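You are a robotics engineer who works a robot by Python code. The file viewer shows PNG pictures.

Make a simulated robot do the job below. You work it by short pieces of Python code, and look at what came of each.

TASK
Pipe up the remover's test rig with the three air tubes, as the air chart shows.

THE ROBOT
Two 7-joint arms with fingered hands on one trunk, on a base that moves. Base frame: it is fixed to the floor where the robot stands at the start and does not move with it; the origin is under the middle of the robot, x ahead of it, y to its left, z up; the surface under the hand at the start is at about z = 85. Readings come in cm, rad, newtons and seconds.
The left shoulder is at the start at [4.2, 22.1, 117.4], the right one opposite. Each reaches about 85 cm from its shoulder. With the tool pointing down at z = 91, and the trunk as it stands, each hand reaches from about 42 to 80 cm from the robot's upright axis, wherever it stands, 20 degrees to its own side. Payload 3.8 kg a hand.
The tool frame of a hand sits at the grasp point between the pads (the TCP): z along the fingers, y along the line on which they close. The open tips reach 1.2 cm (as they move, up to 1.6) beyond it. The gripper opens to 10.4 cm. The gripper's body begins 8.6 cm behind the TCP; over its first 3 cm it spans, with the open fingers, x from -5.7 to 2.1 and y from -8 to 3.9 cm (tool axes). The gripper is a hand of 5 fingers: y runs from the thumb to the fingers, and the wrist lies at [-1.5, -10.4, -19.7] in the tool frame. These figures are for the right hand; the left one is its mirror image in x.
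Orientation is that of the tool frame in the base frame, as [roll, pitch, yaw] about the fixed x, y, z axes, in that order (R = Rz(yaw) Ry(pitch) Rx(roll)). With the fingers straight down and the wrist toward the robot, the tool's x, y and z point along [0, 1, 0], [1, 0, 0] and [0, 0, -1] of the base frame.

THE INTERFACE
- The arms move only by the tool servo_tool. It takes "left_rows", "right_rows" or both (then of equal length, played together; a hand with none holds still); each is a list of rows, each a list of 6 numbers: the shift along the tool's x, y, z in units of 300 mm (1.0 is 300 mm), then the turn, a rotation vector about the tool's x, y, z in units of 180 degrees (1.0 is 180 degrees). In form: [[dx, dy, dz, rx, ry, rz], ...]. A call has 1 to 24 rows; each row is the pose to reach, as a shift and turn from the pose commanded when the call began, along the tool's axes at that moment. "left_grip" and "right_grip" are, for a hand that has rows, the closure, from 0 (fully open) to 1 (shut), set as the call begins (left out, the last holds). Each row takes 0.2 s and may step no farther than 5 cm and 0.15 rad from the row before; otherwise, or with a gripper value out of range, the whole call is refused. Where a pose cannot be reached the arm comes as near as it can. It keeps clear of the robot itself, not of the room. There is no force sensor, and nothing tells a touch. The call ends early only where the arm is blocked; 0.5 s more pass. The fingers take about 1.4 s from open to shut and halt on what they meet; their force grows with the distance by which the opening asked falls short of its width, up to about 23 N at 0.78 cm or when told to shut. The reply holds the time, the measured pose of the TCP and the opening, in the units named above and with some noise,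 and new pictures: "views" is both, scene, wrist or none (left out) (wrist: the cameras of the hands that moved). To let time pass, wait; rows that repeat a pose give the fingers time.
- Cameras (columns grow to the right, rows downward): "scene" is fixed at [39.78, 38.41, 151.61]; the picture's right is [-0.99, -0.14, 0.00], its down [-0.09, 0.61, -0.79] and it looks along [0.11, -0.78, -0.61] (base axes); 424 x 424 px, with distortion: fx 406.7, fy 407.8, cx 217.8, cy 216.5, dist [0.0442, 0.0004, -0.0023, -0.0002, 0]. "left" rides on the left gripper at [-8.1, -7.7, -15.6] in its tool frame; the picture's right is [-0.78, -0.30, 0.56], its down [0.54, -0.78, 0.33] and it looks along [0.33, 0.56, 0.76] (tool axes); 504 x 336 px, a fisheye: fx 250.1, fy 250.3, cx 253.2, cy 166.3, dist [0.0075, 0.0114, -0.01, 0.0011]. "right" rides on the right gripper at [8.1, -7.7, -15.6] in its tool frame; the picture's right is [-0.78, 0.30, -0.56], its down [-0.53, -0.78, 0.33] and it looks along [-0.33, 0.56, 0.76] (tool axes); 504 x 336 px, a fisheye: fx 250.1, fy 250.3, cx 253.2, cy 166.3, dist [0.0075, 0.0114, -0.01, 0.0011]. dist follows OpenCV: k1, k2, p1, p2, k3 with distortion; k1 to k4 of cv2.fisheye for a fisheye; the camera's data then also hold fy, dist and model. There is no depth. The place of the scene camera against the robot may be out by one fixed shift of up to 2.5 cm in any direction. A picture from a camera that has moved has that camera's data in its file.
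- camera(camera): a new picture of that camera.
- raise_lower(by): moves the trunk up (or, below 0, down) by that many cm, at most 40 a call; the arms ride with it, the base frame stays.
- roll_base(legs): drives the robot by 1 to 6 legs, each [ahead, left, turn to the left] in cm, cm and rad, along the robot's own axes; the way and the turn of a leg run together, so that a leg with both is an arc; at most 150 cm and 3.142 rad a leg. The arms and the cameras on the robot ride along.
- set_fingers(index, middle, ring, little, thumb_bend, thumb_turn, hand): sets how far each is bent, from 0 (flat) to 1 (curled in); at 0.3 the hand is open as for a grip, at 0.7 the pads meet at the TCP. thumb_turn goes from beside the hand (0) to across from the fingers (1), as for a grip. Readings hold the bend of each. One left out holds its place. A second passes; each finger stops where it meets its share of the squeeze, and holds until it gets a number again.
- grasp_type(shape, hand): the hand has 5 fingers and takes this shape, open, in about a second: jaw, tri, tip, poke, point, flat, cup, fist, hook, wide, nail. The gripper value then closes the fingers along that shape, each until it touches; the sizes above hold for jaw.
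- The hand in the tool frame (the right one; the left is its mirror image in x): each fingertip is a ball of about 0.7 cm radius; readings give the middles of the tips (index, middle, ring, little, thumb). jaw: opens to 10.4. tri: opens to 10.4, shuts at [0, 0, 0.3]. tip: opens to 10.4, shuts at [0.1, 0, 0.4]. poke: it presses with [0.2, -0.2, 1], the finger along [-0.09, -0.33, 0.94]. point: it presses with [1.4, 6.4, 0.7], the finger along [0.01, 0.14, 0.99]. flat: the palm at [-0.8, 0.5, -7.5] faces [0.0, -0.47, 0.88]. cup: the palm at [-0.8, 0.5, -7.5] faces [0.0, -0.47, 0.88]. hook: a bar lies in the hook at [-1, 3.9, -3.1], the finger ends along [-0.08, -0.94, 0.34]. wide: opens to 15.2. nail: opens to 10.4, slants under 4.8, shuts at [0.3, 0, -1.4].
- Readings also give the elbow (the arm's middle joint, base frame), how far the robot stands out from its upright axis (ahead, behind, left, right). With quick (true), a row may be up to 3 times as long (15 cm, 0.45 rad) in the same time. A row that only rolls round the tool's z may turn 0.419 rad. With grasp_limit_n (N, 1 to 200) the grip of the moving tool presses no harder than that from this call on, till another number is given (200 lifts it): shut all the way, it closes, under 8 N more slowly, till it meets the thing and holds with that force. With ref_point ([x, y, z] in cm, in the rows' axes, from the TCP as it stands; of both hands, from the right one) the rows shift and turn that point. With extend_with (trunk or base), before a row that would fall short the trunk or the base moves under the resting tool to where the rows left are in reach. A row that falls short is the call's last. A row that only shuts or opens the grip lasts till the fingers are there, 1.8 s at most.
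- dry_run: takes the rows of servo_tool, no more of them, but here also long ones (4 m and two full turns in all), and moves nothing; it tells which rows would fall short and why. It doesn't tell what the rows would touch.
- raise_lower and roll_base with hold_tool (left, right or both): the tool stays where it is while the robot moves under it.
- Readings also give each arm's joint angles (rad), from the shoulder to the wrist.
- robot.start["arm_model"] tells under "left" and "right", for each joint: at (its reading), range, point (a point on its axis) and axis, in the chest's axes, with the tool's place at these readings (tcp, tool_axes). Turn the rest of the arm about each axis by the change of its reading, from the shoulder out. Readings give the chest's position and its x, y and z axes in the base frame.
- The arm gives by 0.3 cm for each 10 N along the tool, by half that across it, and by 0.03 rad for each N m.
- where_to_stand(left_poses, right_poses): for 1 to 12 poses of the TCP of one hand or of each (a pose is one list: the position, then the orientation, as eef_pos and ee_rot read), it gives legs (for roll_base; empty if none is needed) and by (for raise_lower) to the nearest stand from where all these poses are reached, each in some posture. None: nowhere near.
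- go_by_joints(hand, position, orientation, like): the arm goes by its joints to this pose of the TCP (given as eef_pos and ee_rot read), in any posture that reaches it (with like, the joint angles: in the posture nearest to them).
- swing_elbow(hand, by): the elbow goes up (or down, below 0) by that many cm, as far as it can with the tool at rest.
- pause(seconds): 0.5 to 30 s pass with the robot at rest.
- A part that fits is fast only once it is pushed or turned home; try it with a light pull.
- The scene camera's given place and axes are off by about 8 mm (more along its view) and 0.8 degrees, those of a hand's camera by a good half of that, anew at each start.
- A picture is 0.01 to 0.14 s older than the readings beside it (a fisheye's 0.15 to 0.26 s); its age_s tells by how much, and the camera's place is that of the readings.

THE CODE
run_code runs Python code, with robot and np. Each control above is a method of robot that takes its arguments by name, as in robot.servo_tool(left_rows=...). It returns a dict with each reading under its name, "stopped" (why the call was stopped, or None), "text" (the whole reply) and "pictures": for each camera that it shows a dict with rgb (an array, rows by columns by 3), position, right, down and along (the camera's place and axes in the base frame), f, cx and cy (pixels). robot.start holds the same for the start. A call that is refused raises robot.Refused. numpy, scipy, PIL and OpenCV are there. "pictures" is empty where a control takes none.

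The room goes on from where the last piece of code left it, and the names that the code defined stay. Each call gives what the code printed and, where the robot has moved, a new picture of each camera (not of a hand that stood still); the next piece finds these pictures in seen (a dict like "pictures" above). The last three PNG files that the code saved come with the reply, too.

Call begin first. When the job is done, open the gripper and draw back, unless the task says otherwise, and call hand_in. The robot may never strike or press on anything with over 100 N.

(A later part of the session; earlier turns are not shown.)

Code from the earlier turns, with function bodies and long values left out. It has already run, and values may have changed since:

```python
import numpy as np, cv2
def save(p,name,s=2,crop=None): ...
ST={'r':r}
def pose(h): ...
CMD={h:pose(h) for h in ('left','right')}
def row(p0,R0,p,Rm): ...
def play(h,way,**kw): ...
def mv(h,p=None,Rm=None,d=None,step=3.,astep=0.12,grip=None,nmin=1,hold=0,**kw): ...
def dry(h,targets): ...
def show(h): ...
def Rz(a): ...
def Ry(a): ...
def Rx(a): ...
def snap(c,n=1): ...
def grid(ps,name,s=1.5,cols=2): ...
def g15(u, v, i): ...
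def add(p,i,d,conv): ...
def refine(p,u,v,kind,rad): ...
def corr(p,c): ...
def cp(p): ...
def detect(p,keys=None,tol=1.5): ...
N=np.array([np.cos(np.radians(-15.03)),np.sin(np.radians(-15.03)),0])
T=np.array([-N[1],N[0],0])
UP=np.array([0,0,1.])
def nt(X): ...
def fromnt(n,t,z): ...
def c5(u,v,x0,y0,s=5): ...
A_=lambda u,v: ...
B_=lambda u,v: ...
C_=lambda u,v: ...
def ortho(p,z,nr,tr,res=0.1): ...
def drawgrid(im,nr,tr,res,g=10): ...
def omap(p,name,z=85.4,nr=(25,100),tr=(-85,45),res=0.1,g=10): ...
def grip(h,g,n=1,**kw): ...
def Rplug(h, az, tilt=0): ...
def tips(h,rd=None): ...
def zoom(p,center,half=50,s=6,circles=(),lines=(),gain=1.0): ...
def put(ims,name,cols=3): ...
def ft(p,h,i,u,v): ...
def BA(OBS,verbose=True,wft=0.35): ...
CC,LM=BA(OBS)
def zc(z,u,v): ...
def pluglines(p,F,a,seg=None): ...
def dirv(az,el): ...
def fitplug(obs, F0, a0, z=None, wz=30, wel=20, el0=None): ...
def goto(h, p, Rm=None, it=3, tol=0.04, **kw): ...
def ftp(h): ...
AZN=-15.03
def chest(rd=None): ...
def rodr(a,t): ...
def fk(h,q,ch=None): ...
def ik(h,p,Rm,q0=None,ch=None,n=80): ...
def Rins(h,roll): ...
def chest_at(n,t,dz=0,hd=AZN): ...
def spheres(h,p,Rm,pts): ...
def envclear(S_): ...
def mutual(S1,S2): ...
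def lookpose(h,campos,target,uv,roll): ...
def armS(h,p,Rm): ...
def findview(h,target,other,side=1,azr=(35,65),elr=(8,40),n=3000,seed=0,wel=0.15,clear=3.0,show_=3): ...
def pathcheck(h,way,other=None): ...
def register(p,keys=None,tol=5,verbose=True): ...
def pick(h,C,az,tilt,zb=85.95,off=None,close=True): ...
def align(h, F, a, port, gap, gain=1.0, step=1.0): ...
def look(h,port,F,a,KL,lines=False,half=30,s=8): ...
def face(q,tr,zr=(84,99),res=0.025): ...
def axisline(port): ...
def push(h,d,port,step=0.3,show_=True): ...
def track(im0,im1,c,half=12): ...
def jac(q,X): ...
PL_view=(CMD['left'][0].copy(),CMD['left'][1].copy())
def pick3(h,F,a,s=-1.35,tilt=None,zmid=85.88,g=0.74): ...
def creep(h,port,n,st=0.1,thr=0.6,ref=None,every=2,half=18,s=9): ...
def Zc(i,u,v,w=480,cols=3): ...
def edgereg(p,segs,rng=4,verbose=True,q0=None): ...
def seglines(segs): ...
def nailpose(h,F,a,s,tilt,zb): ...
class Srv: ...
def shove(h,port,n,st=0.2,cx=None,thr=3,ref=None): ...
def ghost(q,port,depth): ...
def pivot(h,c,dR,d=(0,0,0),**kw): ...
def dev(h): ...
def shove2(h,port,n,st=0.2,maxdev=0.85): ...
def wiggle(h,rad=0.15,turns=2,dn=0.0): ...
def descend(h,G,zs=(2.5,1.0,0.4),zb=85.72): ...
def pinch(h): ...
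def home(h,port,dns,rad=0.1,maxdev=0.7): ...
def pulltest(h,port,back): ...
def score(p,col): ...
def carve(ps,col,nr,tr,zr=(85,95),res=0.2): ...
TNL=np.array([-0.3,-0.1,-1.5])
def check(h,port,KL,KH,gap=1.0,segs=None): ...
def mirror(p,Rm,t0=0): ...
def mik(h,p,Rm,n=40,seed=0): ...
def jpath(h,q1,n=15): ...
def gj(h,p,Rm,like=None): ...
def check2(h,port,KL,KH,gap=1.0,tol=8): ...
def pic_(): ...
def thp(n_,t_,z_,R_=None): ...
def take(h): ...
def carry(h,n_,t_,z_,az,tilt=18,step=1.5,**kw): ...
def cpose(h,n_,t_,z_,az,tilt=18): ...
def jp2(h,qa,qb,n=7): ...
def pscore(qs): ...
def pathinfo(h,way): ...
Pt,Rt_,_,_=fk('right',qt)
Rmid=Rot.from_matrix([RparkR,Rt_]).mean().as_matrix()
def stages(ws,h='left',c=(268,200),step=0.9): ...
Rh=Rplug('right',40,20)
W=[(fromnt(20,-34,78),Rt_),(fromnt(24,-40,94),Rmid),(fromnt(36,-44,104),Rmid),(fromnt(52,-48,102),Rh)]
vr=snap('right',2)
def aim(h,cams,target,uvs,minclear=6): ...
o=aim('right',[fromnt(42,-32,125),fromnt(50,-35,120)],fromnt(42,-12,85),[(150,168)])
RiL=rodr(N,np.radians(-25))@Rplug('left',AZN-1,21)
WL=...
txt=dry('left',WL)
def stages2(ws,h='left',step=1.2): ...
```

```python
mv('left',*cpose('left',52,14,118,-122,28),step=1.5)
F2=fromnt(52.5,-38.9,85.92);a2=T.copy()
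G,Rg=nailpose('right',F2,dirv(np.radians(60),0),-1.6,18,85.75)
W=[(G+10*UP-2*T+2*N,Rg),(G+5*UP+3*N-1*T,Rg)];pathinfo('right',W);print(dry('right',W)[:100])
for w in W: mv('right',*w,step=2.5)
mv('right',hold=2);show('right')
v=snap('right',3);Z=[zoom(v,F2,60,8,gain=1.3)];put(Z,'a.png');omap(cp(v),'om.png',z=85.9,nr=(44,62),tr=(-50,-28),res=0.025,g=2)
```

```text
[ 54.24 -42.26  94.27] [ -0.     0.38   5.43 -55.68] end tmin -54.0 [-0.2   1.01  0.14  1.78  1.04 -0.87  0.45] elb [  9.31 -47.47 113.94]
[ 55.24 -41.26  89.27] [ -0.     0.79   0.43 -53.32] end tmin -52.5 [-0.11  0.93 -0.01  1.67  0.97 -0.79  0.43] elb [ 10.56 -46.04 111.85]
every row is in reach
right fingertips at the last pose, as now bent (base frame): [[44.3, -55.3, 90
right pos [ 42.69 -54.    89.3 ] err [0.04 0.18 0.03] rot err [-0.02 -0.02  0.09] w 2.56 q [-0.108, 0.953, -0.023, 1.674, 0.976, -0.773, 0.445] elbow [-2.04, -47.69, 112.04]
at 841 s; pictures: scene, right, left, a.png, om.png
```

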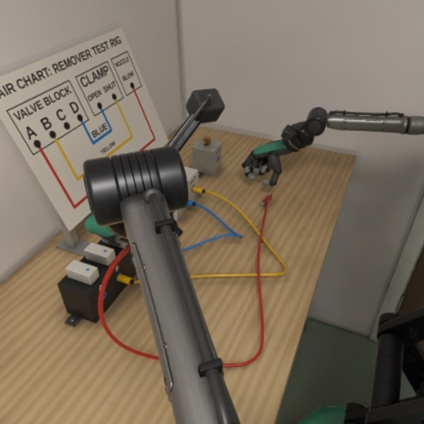

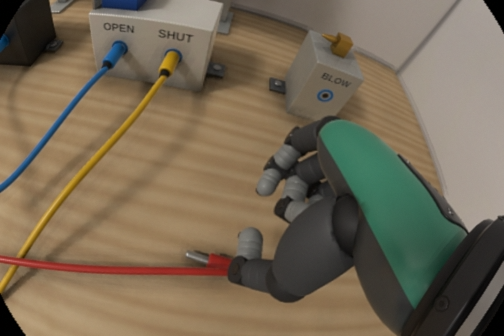

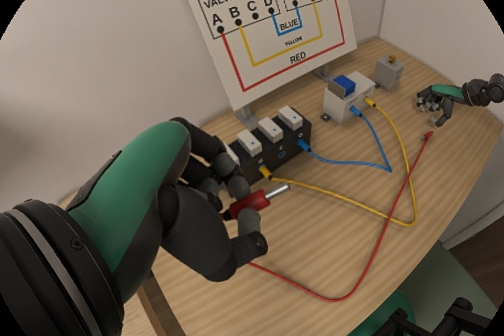

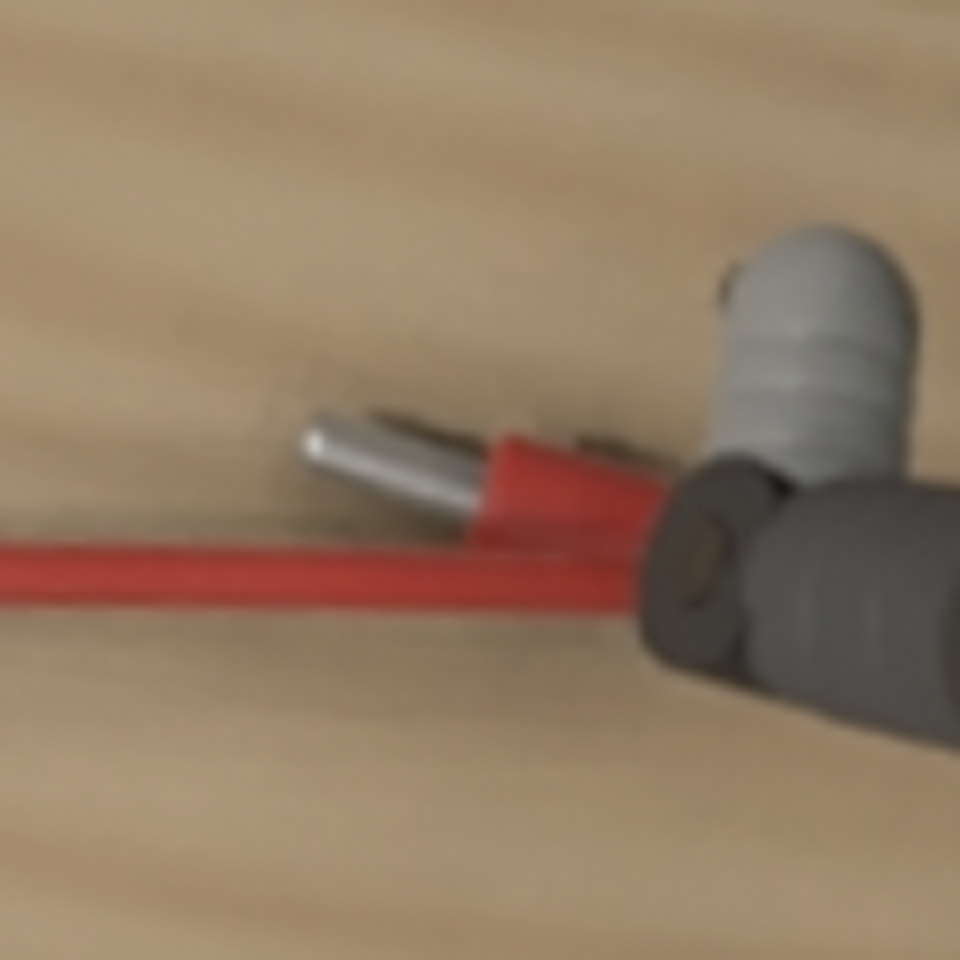

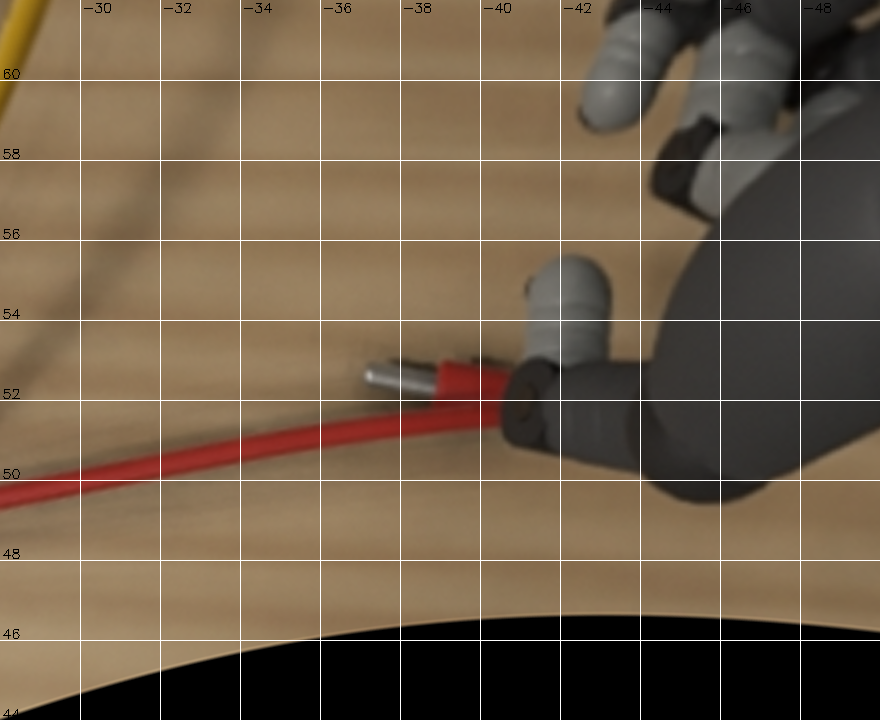

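```python
Rs=Rplug('right',32,12);th=np.array(ST['r']['right_fingertips'])[4];print(th)
mv('right',thp(52.3,-35.7,89),Rs,step=2,hold=1)
for z_ in (87.2,86.5,86.0):
    mv('right',thp(52.3,-35.7,z_),step=0.6,hold=1);print(nt(tips('right')[[0,4]]).ravel(),nt(pose('right')[0]-CMD['right'][0]))
v=snap('right',2);Z=[zoom(v,(250,225),60,5,gain=1.3)]
mv('right',thp(51.9,-36.4,86.0),step=0.4);mv('right',thp(51.7,-37.5,86.0),step=0.4,hold=2);print(nt(tips('right')[[0,4]]).ravel(),nt(pose('right')[0]-CMD['right'][0]))
v=snap('right',2);Z.append(zoom(v,(250,225),60,5,gain=1.3));put(Z,'a.png');omap(cp(v),'om.png',z=85.9,nr=(44,62),tr=(-50,-28),res=0.025,g=2)
```

```text
[ 0.22 -2.06 -1.5 ]
[ 55.16 -38.2   86.96  52.23 -35.48  87.05] [-0.07  0.23 -0.16]
[ 55.04 -38.21  86.36  52.11 -35.49  86.45] [-0.19  0.22 -0.06]
[ 55.3  -38.3   86.    52.37 -35.57  86.09] [0.07 0.13 0.08]
[ 54.68 -39.97  86.08  51.79 -37.31  86.18] [0.05 0.27 0.17]
at 847 s; pictures: scene, right, a.png, om.png
```

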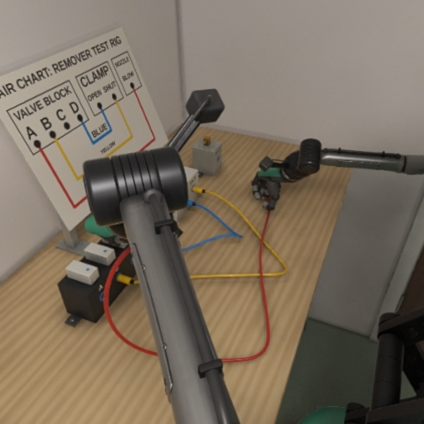

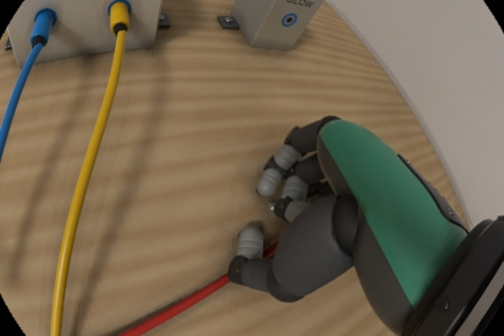

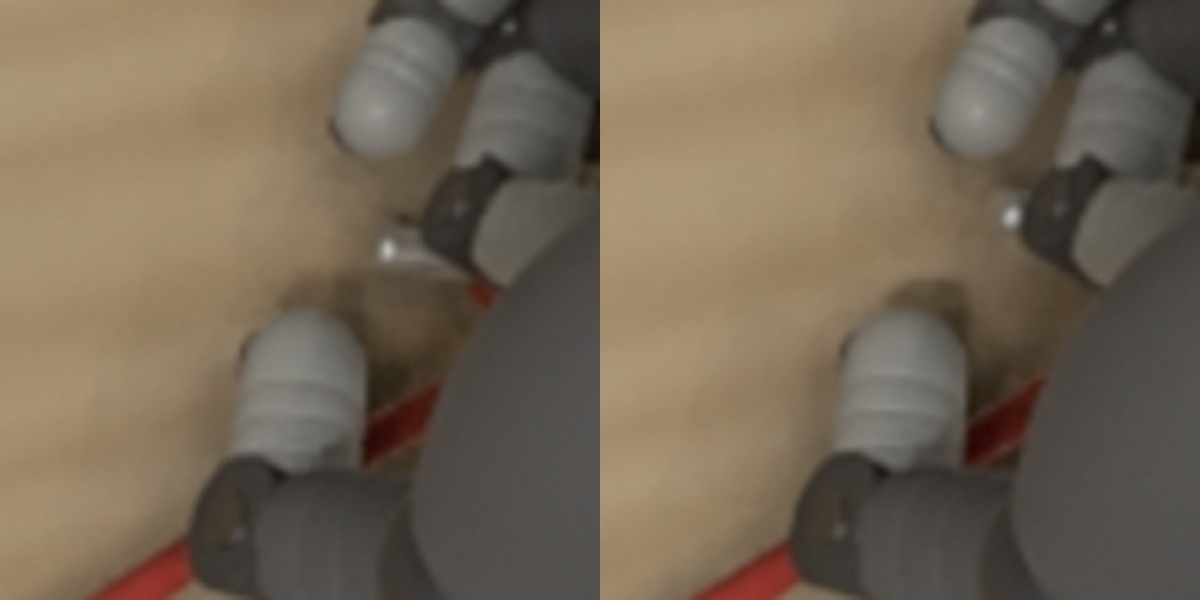

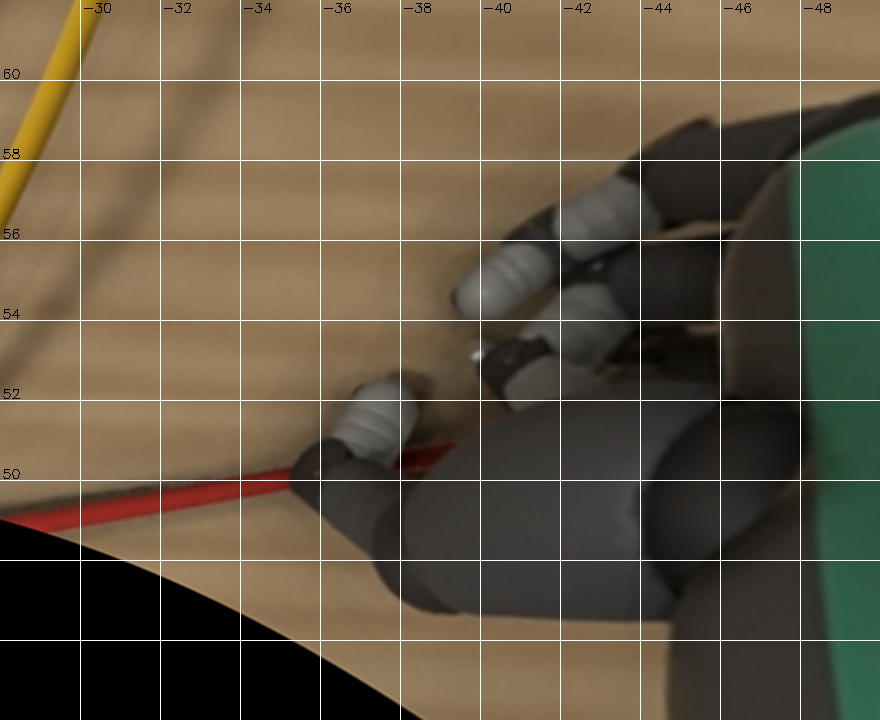

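```python
mv('right',d=1.5*UP,step=0.5);mv('right',CMD['right'][0]+3*UP+3.5*N-6*T,Rplug('right',50,15),step=2,hold=2)
v=snap('right',3);Z=[zoom(v,fromnt(52.3,-41.5,85.9),60,8,gain=1.3)];put(Z,'a.png');omap(cp(v),'om.png',z=85.9,nr=(44,62),tr=(-50,-28),res=0.025,g=2)
```

```text
at 850 s; pictures: scene, right, a.png, om.png
```

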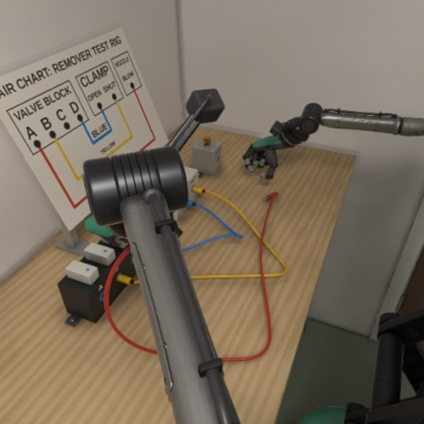

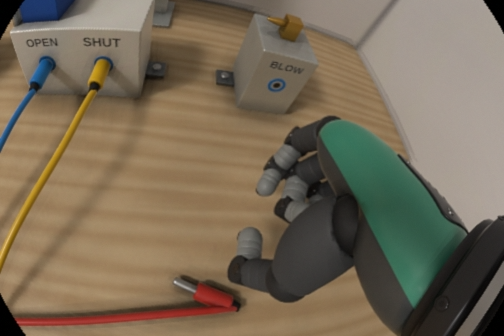

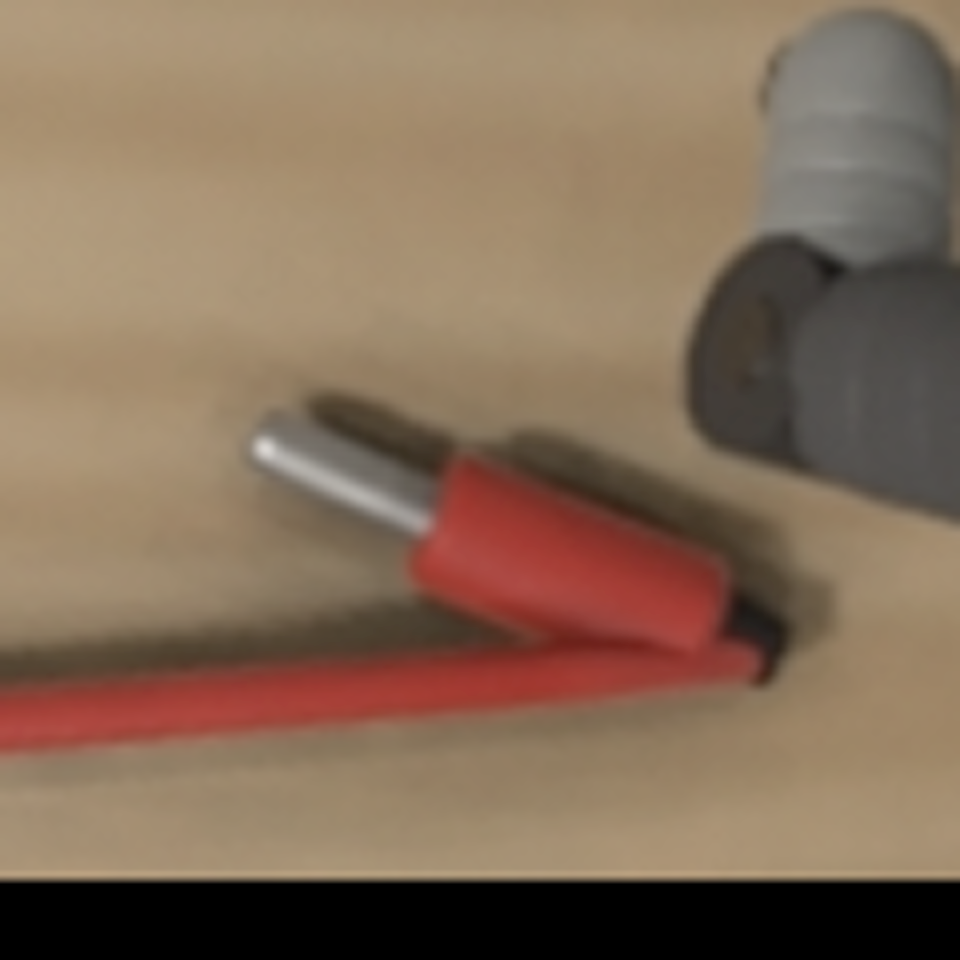

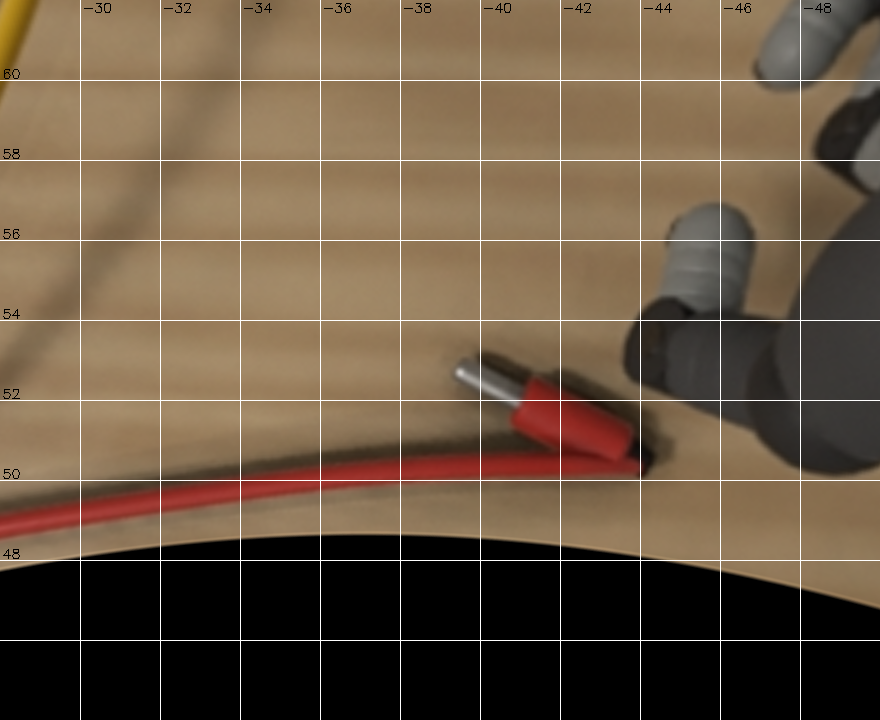

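```python
Rs=Rplug('right',4,12)
piv=fromnt(50.6,-44.0,86)
Pe=piv+Rz(-62)@(thp(51.6,-39.4,86.0)-piv);print(dry('right',[(thp(51.6,-39.4,86),Rs),(Pe,Rz(-62)@Rs)])[:200])
mv('right',thp(51.6,-39.35,89),Rs,step=2,hold=1)
for z_ in (87.2,86.5,86.05):
    mv('right',thp(51.6,-39.35,z_),step=0.6,hold=1);print(nt(tips('right')[[0,4]]).ravel(),nt(pose('right')[0]-CMD['right'][0]))
v=snap('right',2);Z=[zoom(v,(250,225),60,4,gain=1.3)]
for i in range(3):
    u=piv-tips('right')[4];u[2]=0;u/=np.linalg.norm(u)
    pivot('right',piv,Rz(-20),d=0.2*u,step=0.5,astep=0.07,hold=1);print(nt(tips('right')[[0,4]]).ravel(),nt(pose('right')[0]-CMD['right'][0]))
    v=snap('right',2);Z.append(zoom(v,(250,225),60,4,gain=1.3))
put(Z,'a.png',4);omap(cp(v),'om.png',z=85.9,nr=(44,62),tr=(-52,-30),res=0.025,g=2);show('right')
```

```text
every row is in reach
right fingertips at the last pose, as now bent (base frame): [[38.8, -57.6, 85.9], [39.9, -54.9, 88.9], [39.2, -53.2, 89.3], [38.7, -52.1, 89.8], [42.2, -55.5, 86.0]]
[ 53.   -43.01  86.93  51.69 -39.32  87.02] [ 0.1   0.12 -0.19]
[ 52.97 -42.96  86.29  51.65 -39.26  86.38] [ 0.07  0.18 -0.13]
[ 52.91 -43.02  86.03  51.6  -39.32  86.13] [0.01 0.12 0.07]
[ 52.97 -43.93  85.78  53.01 -40.01  85.87] [-0.03  0.24 -0.19]
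[ 52.61 -45.06  85.85  53.98 -41.38  85.94] [-0.1   0.1  -0.12]
[ 52.08 -45.9   85.91  54.63 -42.92  86.  ] [ 0.06  0.03 -0.06]
right pos [ 40.07 -56.84  84.48] err [ 0.07  0.01 -0.06] rot err [ 0.04 -0.01 -0.03] w 2.51 q [0.407, 0.257, -0.014, 1.244, -0.405, -1.854, 2.169] elbow [14.71, -34.7, 104.28]
at 858 s; pictures: scene, right, a.png, om.png
```

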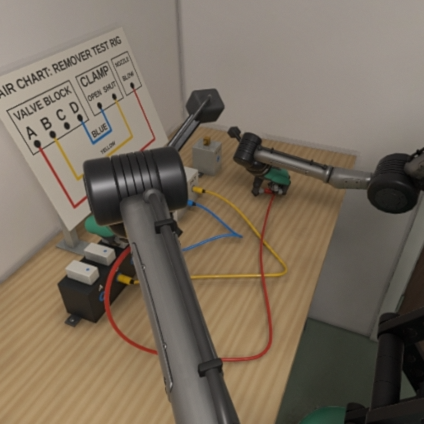

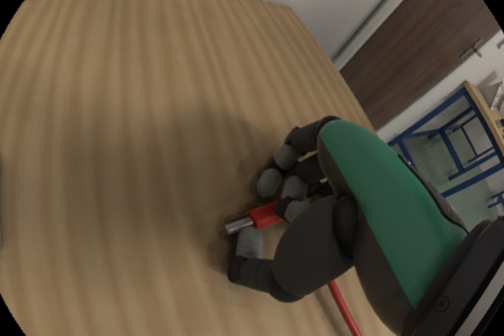

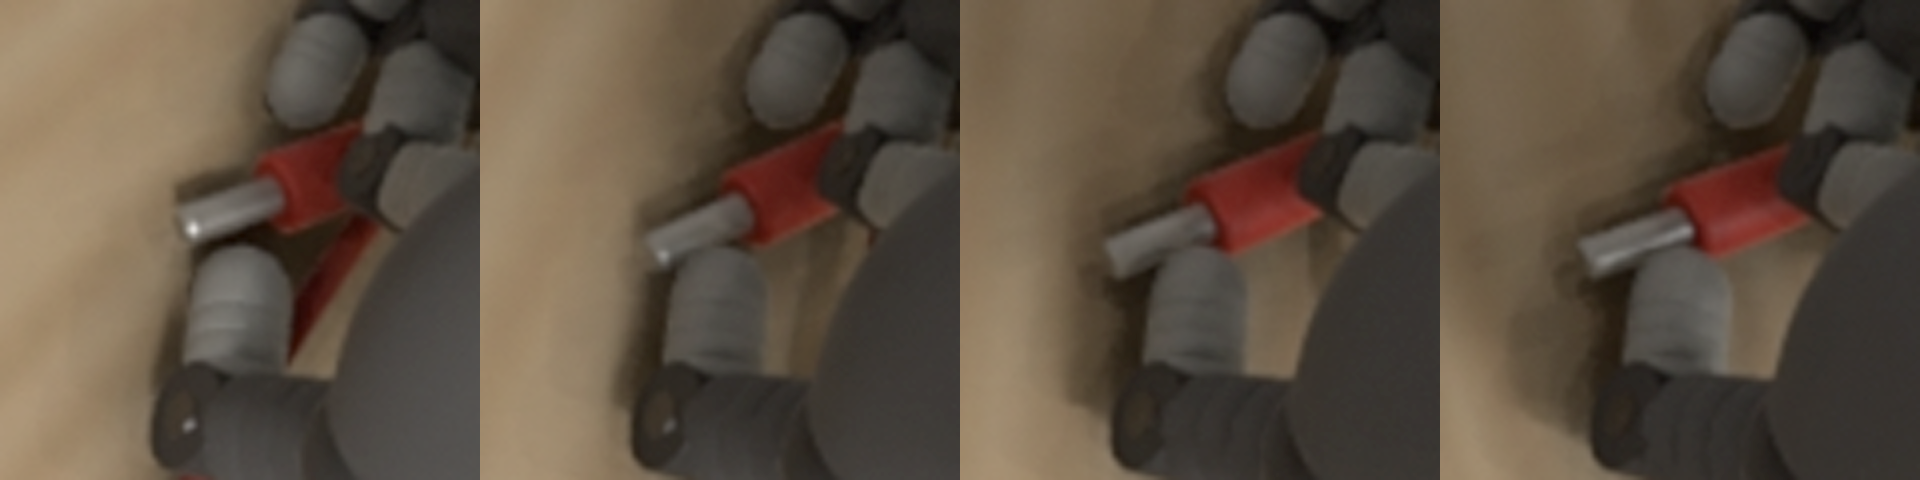

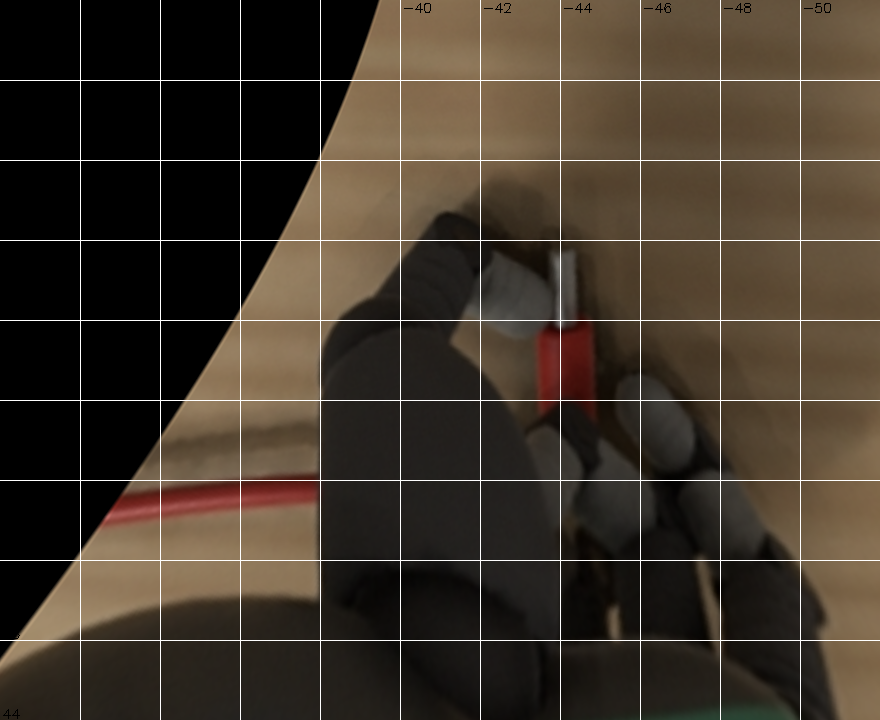

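```python
mv('right',d=0.25*T,hold=1);mv('right',d=3*UP,step=1)
F2=fromnt(53.9,-44.1,85.92);a2=dirv(np.radians(AZN+2),0)
G,Rg=nailpose('right',F2,a2,-1.6,20,85.75);mv('right',G+2.5*UP,Rg,step=1.5,hold=3)
v=snap('right',3);Z=[zoom(v,F2-1*a2,45,8,lines=pluglines(v,F2,a2),gain=1.3),zoom(v,F2-1*a2,45,8,gain=1.3)];put(Z,'a.png');show('right')
```

```text
right pos [ 39.39 -56.14  86.67] err [ 0.09  0.23 -0.11] rot err [-0.07  0.31 -0.2 ] w 2.51 q [-0.037, 0.478, -0.012, 1.784, -0.197, -1.438, 1.765] elbow [1.63, -37.57, 103.27]
at 862 s; pictures: scene, right, a.png
```

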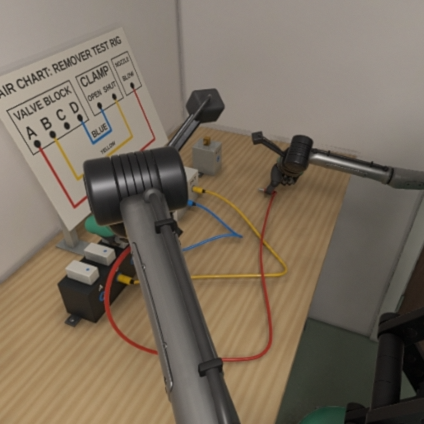

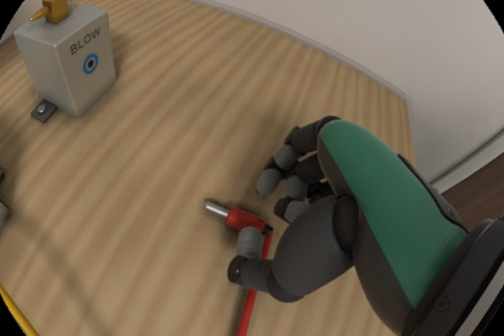

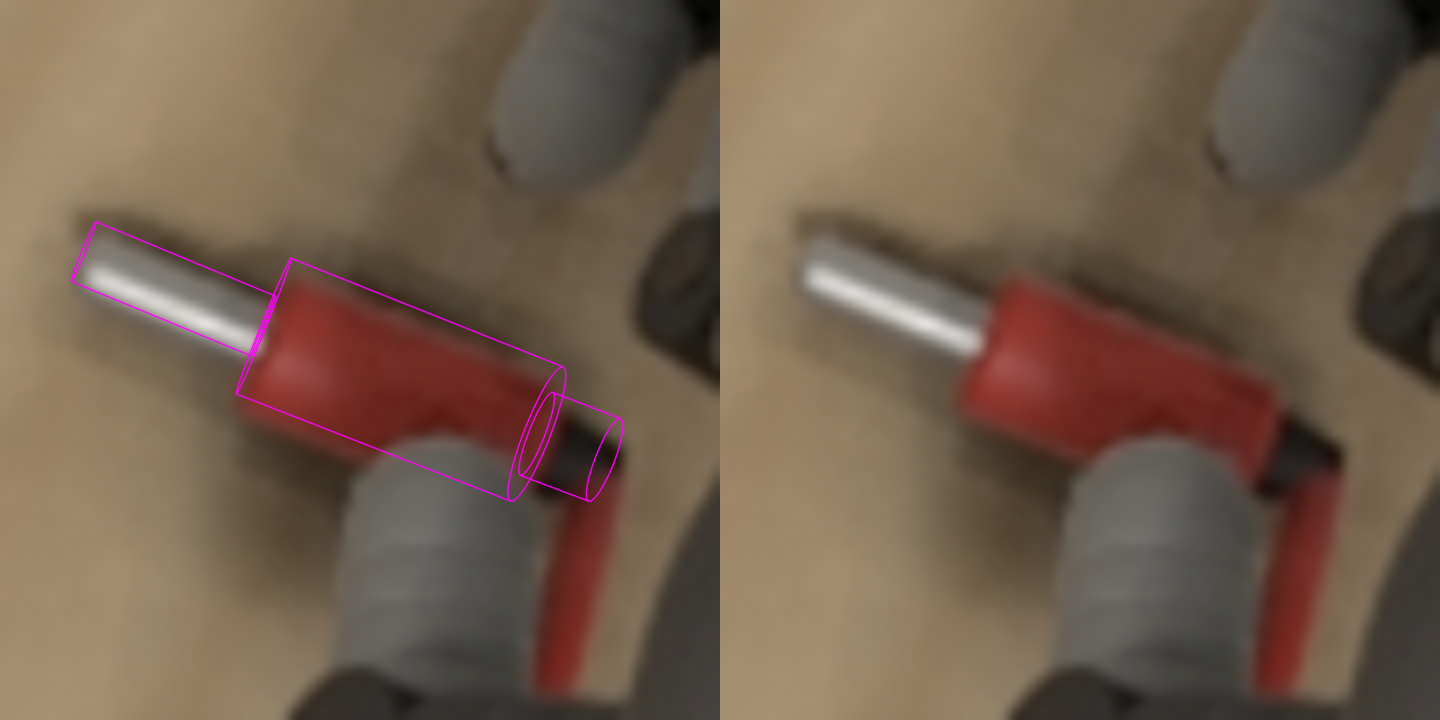

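```python
obs=[(v,1.8,*zc(Z[1],808-720,260)),(v,0,*zc(Z[1],986-720,340)),(v,-2.75,*zc(Z[1],1262-720,442))]
F2,a2=fitplug(obs,F2,a2,z=85.92,el0=0)
G,Rg=nailpose('right',F2,a2,-1.55,20,85.75);mv('right',G+2*UP,Rg,hold=1)
if descend('right',G,zs=(1.0,0.4),zb=85.72): take('right')
```

```text
F [ 40.57 -56.47  85.92] nt [ 53.82 -44.02  85.92] az,el [-12.9   -0.03] res [-0.1   0.28  0.2  -0.46 -0.1   0.18]
1.0 [ 52.32 -45.9   86.76  52.12 -41.98  86.84] [0.   0.22 0.08]
0.4 [ 52.27 -45.88  86.11  52.07 -41.96  86.19] [-0.05  0.24  0.03]
[ 52.2  -45.96  85.71  52.   -42.04  85.79] [-0.12  0.16  0.06]
w 2.54 tips [ 0.19  1.94 -1.42 -0.87 -0.43 -4.69  0.18 -1.98 -1.51] bend [0.71, 0.93, 0.95, 0.96, 0.5, 1.0]
w 0.83 tips [ 0.34  1.03 -1.4  -0.95 -0.42 -5.32  0.32 -1.47 -1.56] bend [0.74, 0.97, 0.99, 1.0, 0.5, 1.0]
w 0.75 tips [ 0.46  0.94 -1.37 -0.91 -0.29 -5.51  0.32 -1.47 -1.56] bend [0.74, 0.98, 1.0, 1.0, 0.5, 1.0]
w 0.62 tips [ 0.55  0.86 -1.31 -0.92 -0.34 -5.78  0.32 -1.47 -1.56] bend [0.75, 1.0, 1.0, 1.0, 0.5, 1.0]
at 870 s; pictures: scene, right, a.png
```

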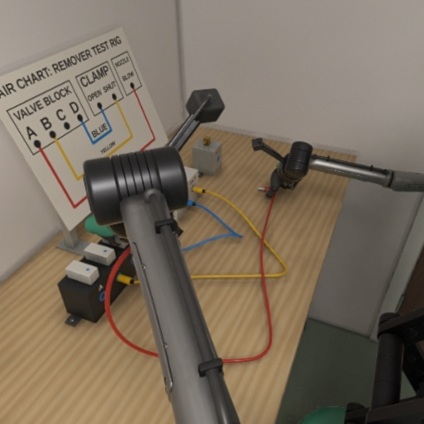

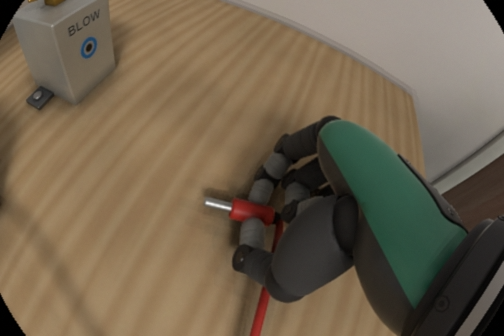

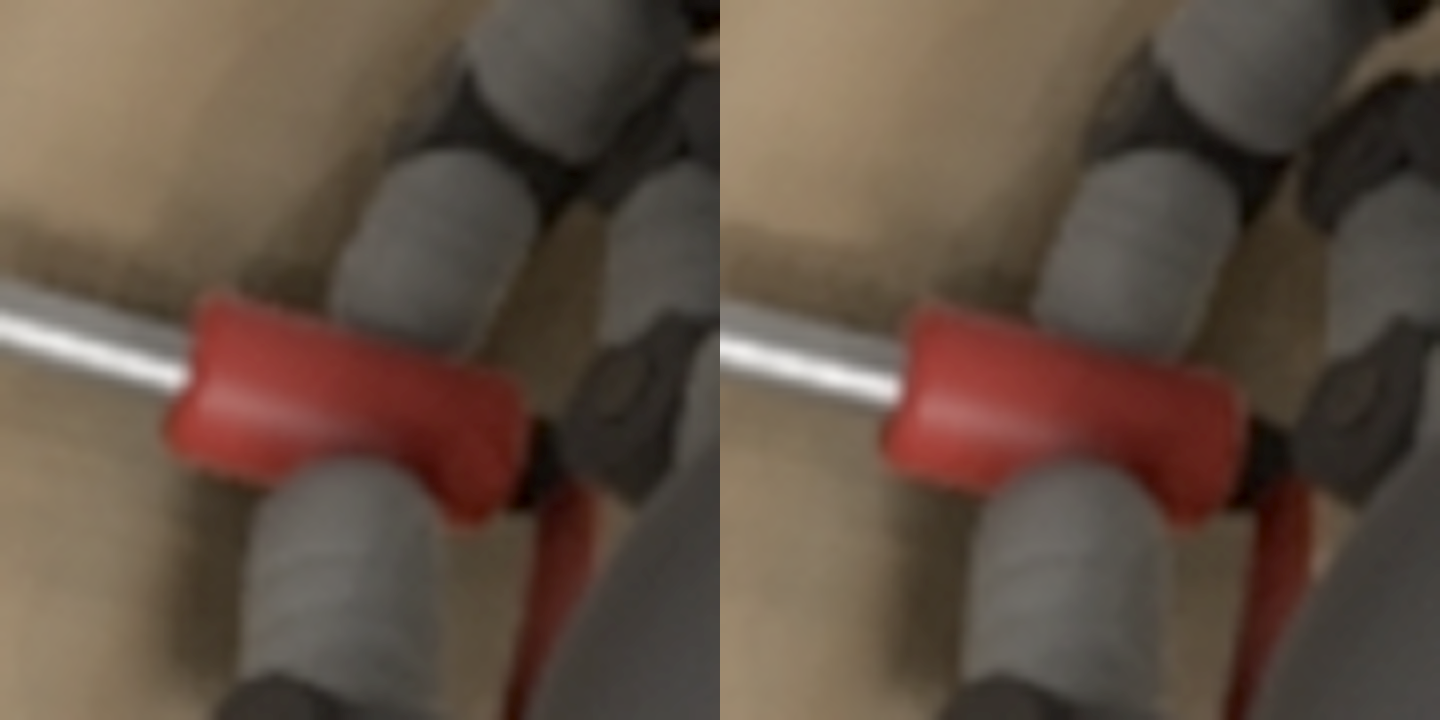

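```python
w=cpose('right',55,-59,90,AZN-5,20);pathinfo('right',[w]);print(dry('right',[w])[:100])
mv('right',d=2.5*UP,step=1);mv('right',*w,step=1.2,hold=2);ftp('right');show('right');p1=snap('scene');l1=snap('left')
WL=[cpose('left',50,16,110,-118,22),cpose('left',54,17,101,-80,18)];print(dry('left',WL)[:100])
for w in WL: mv('left',*w,step=1.2,astep=0.07,hold=1)
p2=snap('scene');l2=snap('left');ftp('left');grid([p1,p2],'a.png',1.7,2);grid([l1,l2],'b.png',1.5,2)
```

```text
[ 55.22 -59.12  88.49] [ -0.     0.64  -2.8  -64.33] end tmin -64.3 [ 0.18  0.53  0.22  1.41 -0.12 -1.28  1.56] elb [ 16.73 -37.79 105.33]
every row is in reach
right fingertips at the last pose, as now bent (base frame): [[37.8, -72.2, 89
w 0.61 tips [ 0.55  0.86 -1.31 -0.92 -0.34 -5.78  0.32 -1.47 -1.56] bend [0.75, 1.0, 1.0, 1.0, 0.5, 1.0]
right pos [ 38.15 -71.28  88.57] err [0.15 0.14 0.08] rot err [-0.36 -0.11  0.15] w 0.61 q [0.164, 0.616, 0.122, 1.405, -0.052, -1.279, 1.649] elbow [5.41, -42.74, 106.44]
every row is in reach
left fingertips at the last pose, as now bent (base frame): [[57.5, 2.6, 100.8
w 0.6 tips [-0.38  0.88 -1.39  0.86 -0.16 -5.88 -0.25 -1.32 -1.52] bend [0.75, 1.0, 1.0, 1.0, 0.5, 1.0]
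at 879 s; pictures: scene, right, left, a.png, b.png
```

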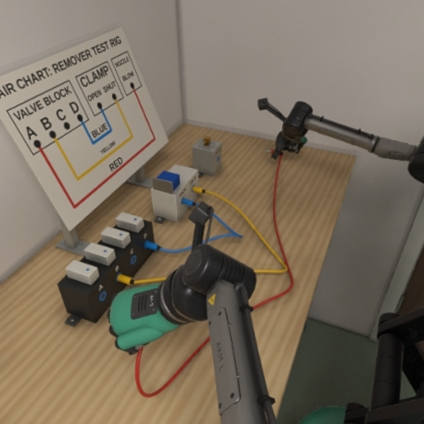

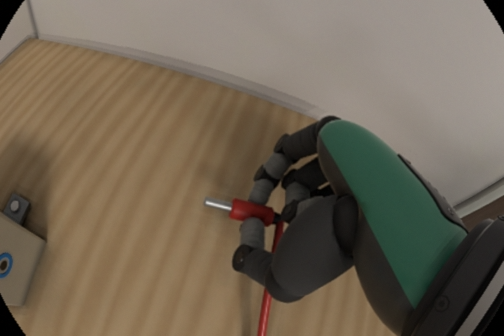

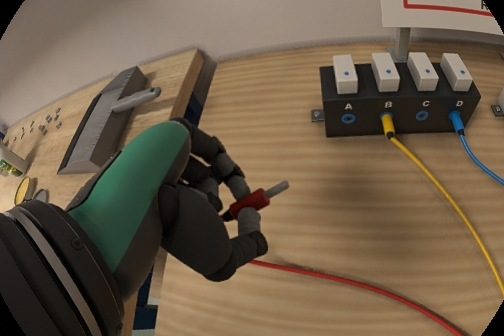

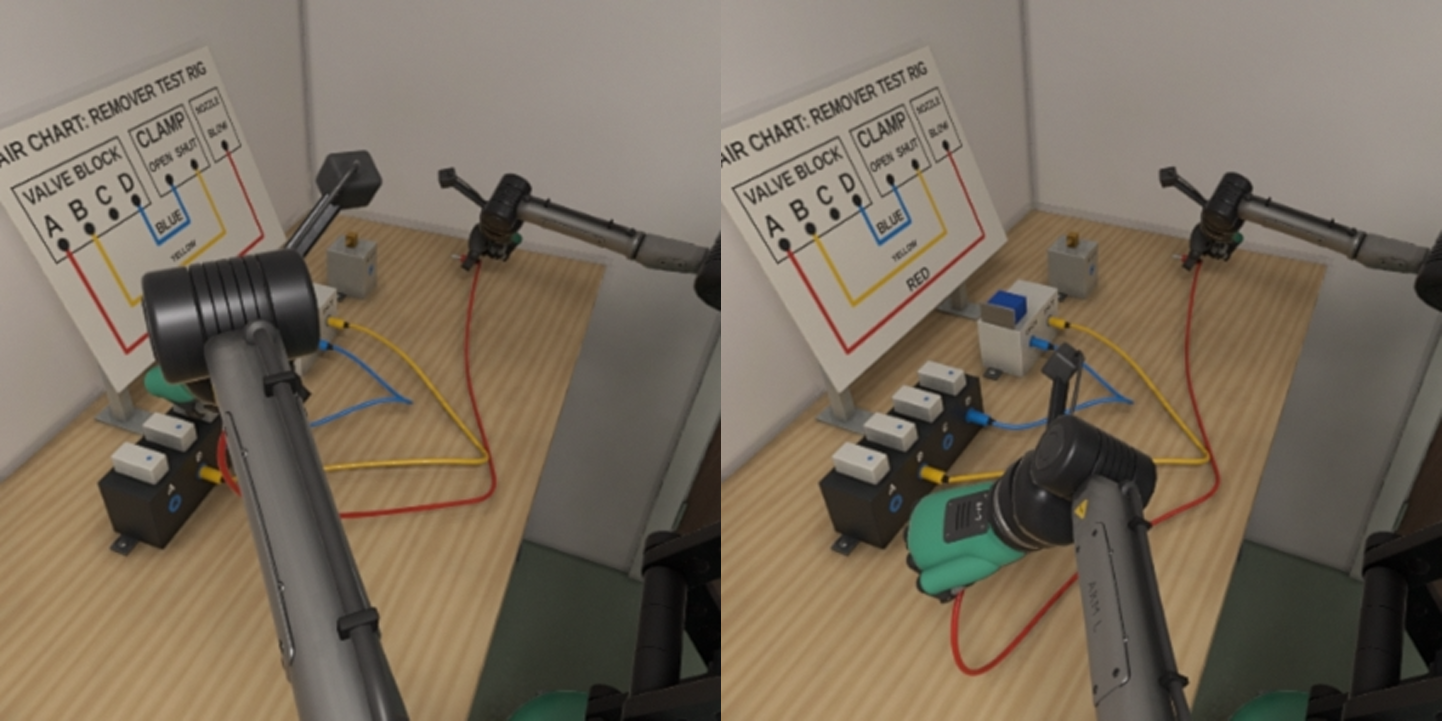

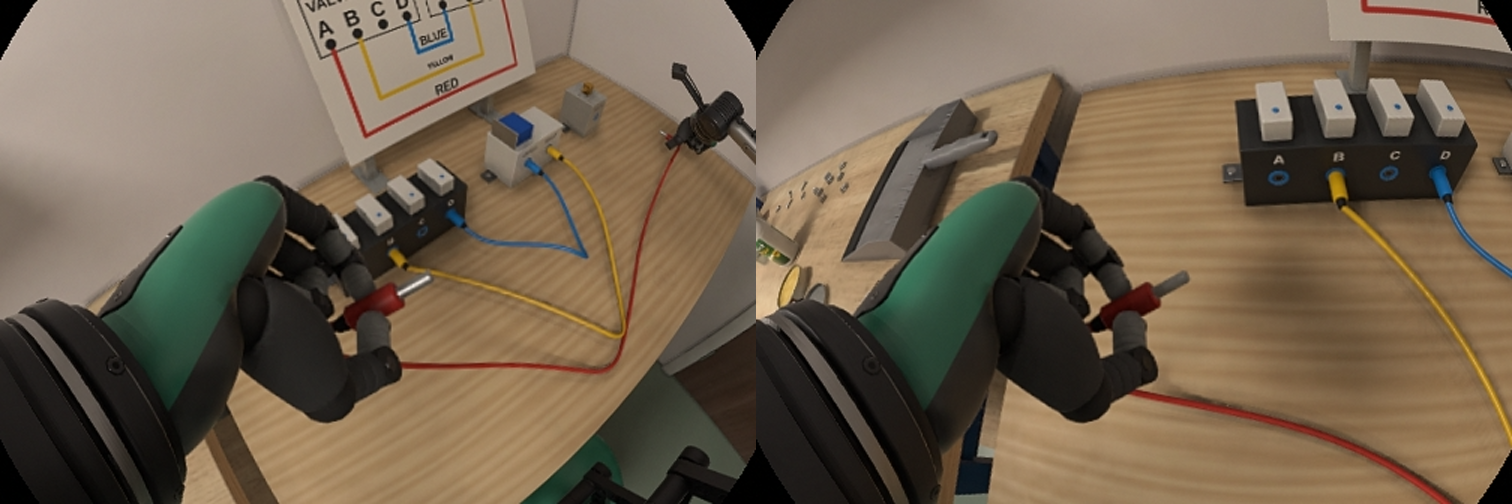

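```python
WL=[(fromnt(59,13,94)-RiL@TNL,RiL),(LM['A']-6.5*N-RiL@TNL,RiL)];print(dry('left',WL+[(WL[1][0]+5.5*N,RiL)])[:100])
for w in WL: mv('left',*w,step=1.2,astep=0.07,hold=1)
ftp('left');show('left');p1=snap('scene')
mv('right',*cpose('right',55,-58,86.3,AZN-5,20),step=0.8,hold=1);print(nt(tips('right')[[0,4]]))
mv('right',d=(85.9-tips('right')[[0,4],2].mean())*UP,hold=1)
grip('right',0.74,3);mv('right',d=4*UP,step=1,hold=2)
p2=snap('scene');grid([p1,p2],'a.png',1.7,2)
```

```text
every row is in reach
left fingertips at the last pose, as now bent (base frame): [[69.4, -9.2, 89.1
w 0.57 tips [-0.47  0.87 -1.18  0.86 -0.16 -5.88 -0.3  -1.33 -1.41] bend [0.75, 1.0, 1.0, 1.0, 0.5, 1.0]
left pos [63.78 -9.09 88.32] err [-0.03  0.23  0.1 ] rot err [ 0.17  0.16 -0.16] w 0.57 q [0.876, 0.358, -1.14, 1.354, 0.515, -1.524, 2.62] elbow [38.87, 19.77, 111.68]
[[ 55.16 -58.9   86.19]
 [ 55.05 -56.55  86.35]]
at 891 s; pictures: scene, right, left, a.png
```

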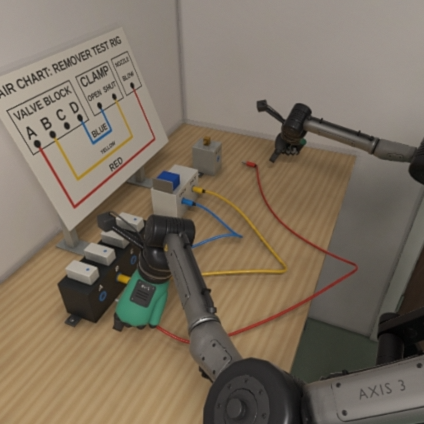

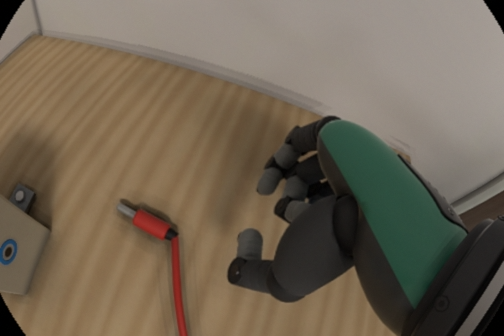

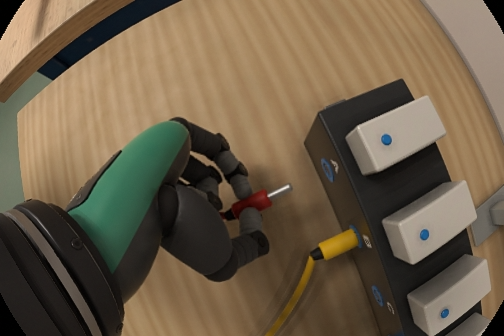

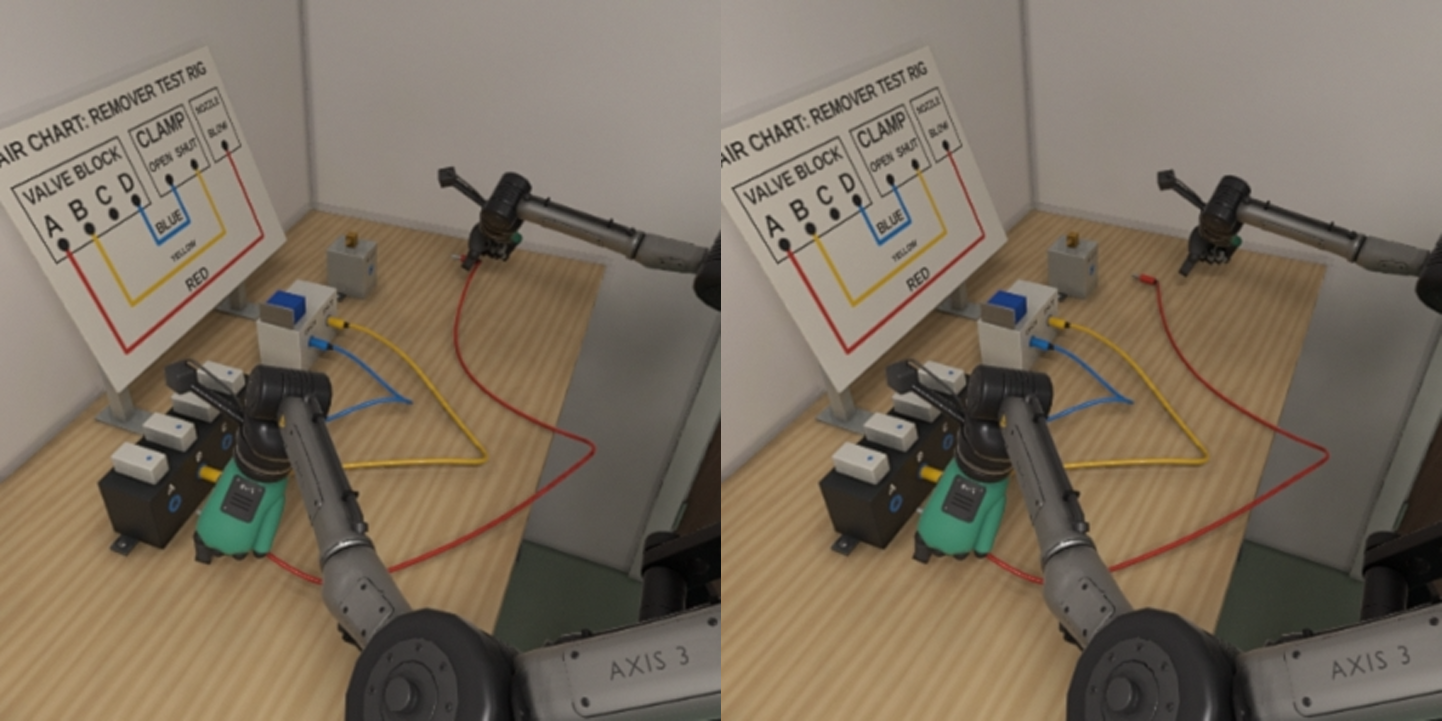

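```python
pv,Rv=mirror(PL_view[0]+1.0*N+(26+1.5)*T+2.0*UP,PL_view[1]);pv=pv+(LM['A']@T)*T
W=[(fromnt(57,-50,100),Rplug('right',AZN+10,25)),(fromnt(60,-36,106),Rplug('right',AZN+10,25)),(pv-12*T+3*UP-4*N,Rv),(pv,Rv)]
pathinfo('right',W);pathcheck('right',W);txt=dry('right',W);print(txt[:300])
```

```text
[ 57. -50. 100.] [ -0.     0.54   2.45 -61.53] end tmin -56.1 [ 0.1   0.6   0.2   1.85  0.06 -1.47  1.44] elb [ 14.77 -39.54 105.95]
[ 60. -36. 106.] [ -0.     0.21   9.61 -52.64] end tmin -42.1 [ 0.37  0.36 -0.07  1.97 -0.22 -1.8   1.47] elb [ 22.02 -32.74 104.62]
[ 65.89 -19.4  108.71] [ -0.     0.31   8.74 -53.83] end tmin -53.3 [ 1.15  1.07 -1.68  1.5  -2.31 -0.91  2.69] elb [ 24.82 -46.8  121.99]
[ 69.89  -7.4  105.71] [ -0.     0.4    4.63 -51.81] end tmin -46.0 [ 1.24  0.71 -1.86  1.33 -2.02 -0.88  2.45] elb [ 32.28 -39.45 120.38]
path: ikerr 0.00 margin 0.21 env 2.4 mutual 8.3
every row is in reach
right fingertips at the last pose, as now bent (base frame): [[64.1, -23.6, 106.9], [61.2, -26.7, 106.6], [60.8, -28.1, 107.7], [60.3, -28.9, 108.6], [64.3, -26.9, 104.3]]
at 891 s; pictures: scene
```

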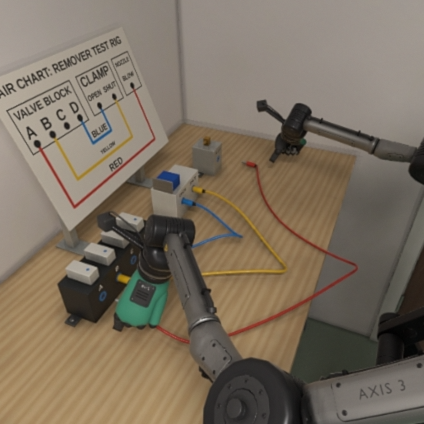

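```python
for w in W:
    r=mv('right',*w,step=3)
    if r.get('bad'): break
mv('right',hold=3);show('right')
KA=['A','C','vA','vB','vC','vD']
vr=snap('right',3);vl=snap('left',3);qr=register(vr,KA,8);ql=register(vl,['A','C','vA','vB','vC'],8)
c=LM['A']-4.5*N
Z=[zoom(qr,c,45,8,gain=1.4),zoom(ql,c,60,6,gain=1.3)];put(Z,'a.png')
```

```text
right pos [ 65.26 -25.06 105.43] err [-0.32  0.21 -0.28] rot err [-0.17  0.13 -0.01] w 2.73 q [0.953, 0.73, -1.421, 1.339, -2.4, -0.721, 2.602] elbow [17.65, -46.01, 115.47]
reg right {'A': (-0.3, -0.1), 'C': (0.1, -0.0), 'vA': (0.2, -0.1), 'vB': (0.1, 0.3), 'vC': (0.0, -0.0), 'vD': (-0.1, -0.0)} shift nt [ 0.19 -0.01  0.01] rot [-0.08  0.12  0.3 ]
reg left {'A': (-0.2, -0.5), 'C': (0.1, 0.5), 'vA': (0.1, 0.1), 'vB': (0.0, 0.0), 'vC': (-0.1, -0.2)} shift nt [-0.18 -0.27  0.08] rot [ 0.06 -0.33  0.06]
at 903 s; pictures: scene, right, a.png
```

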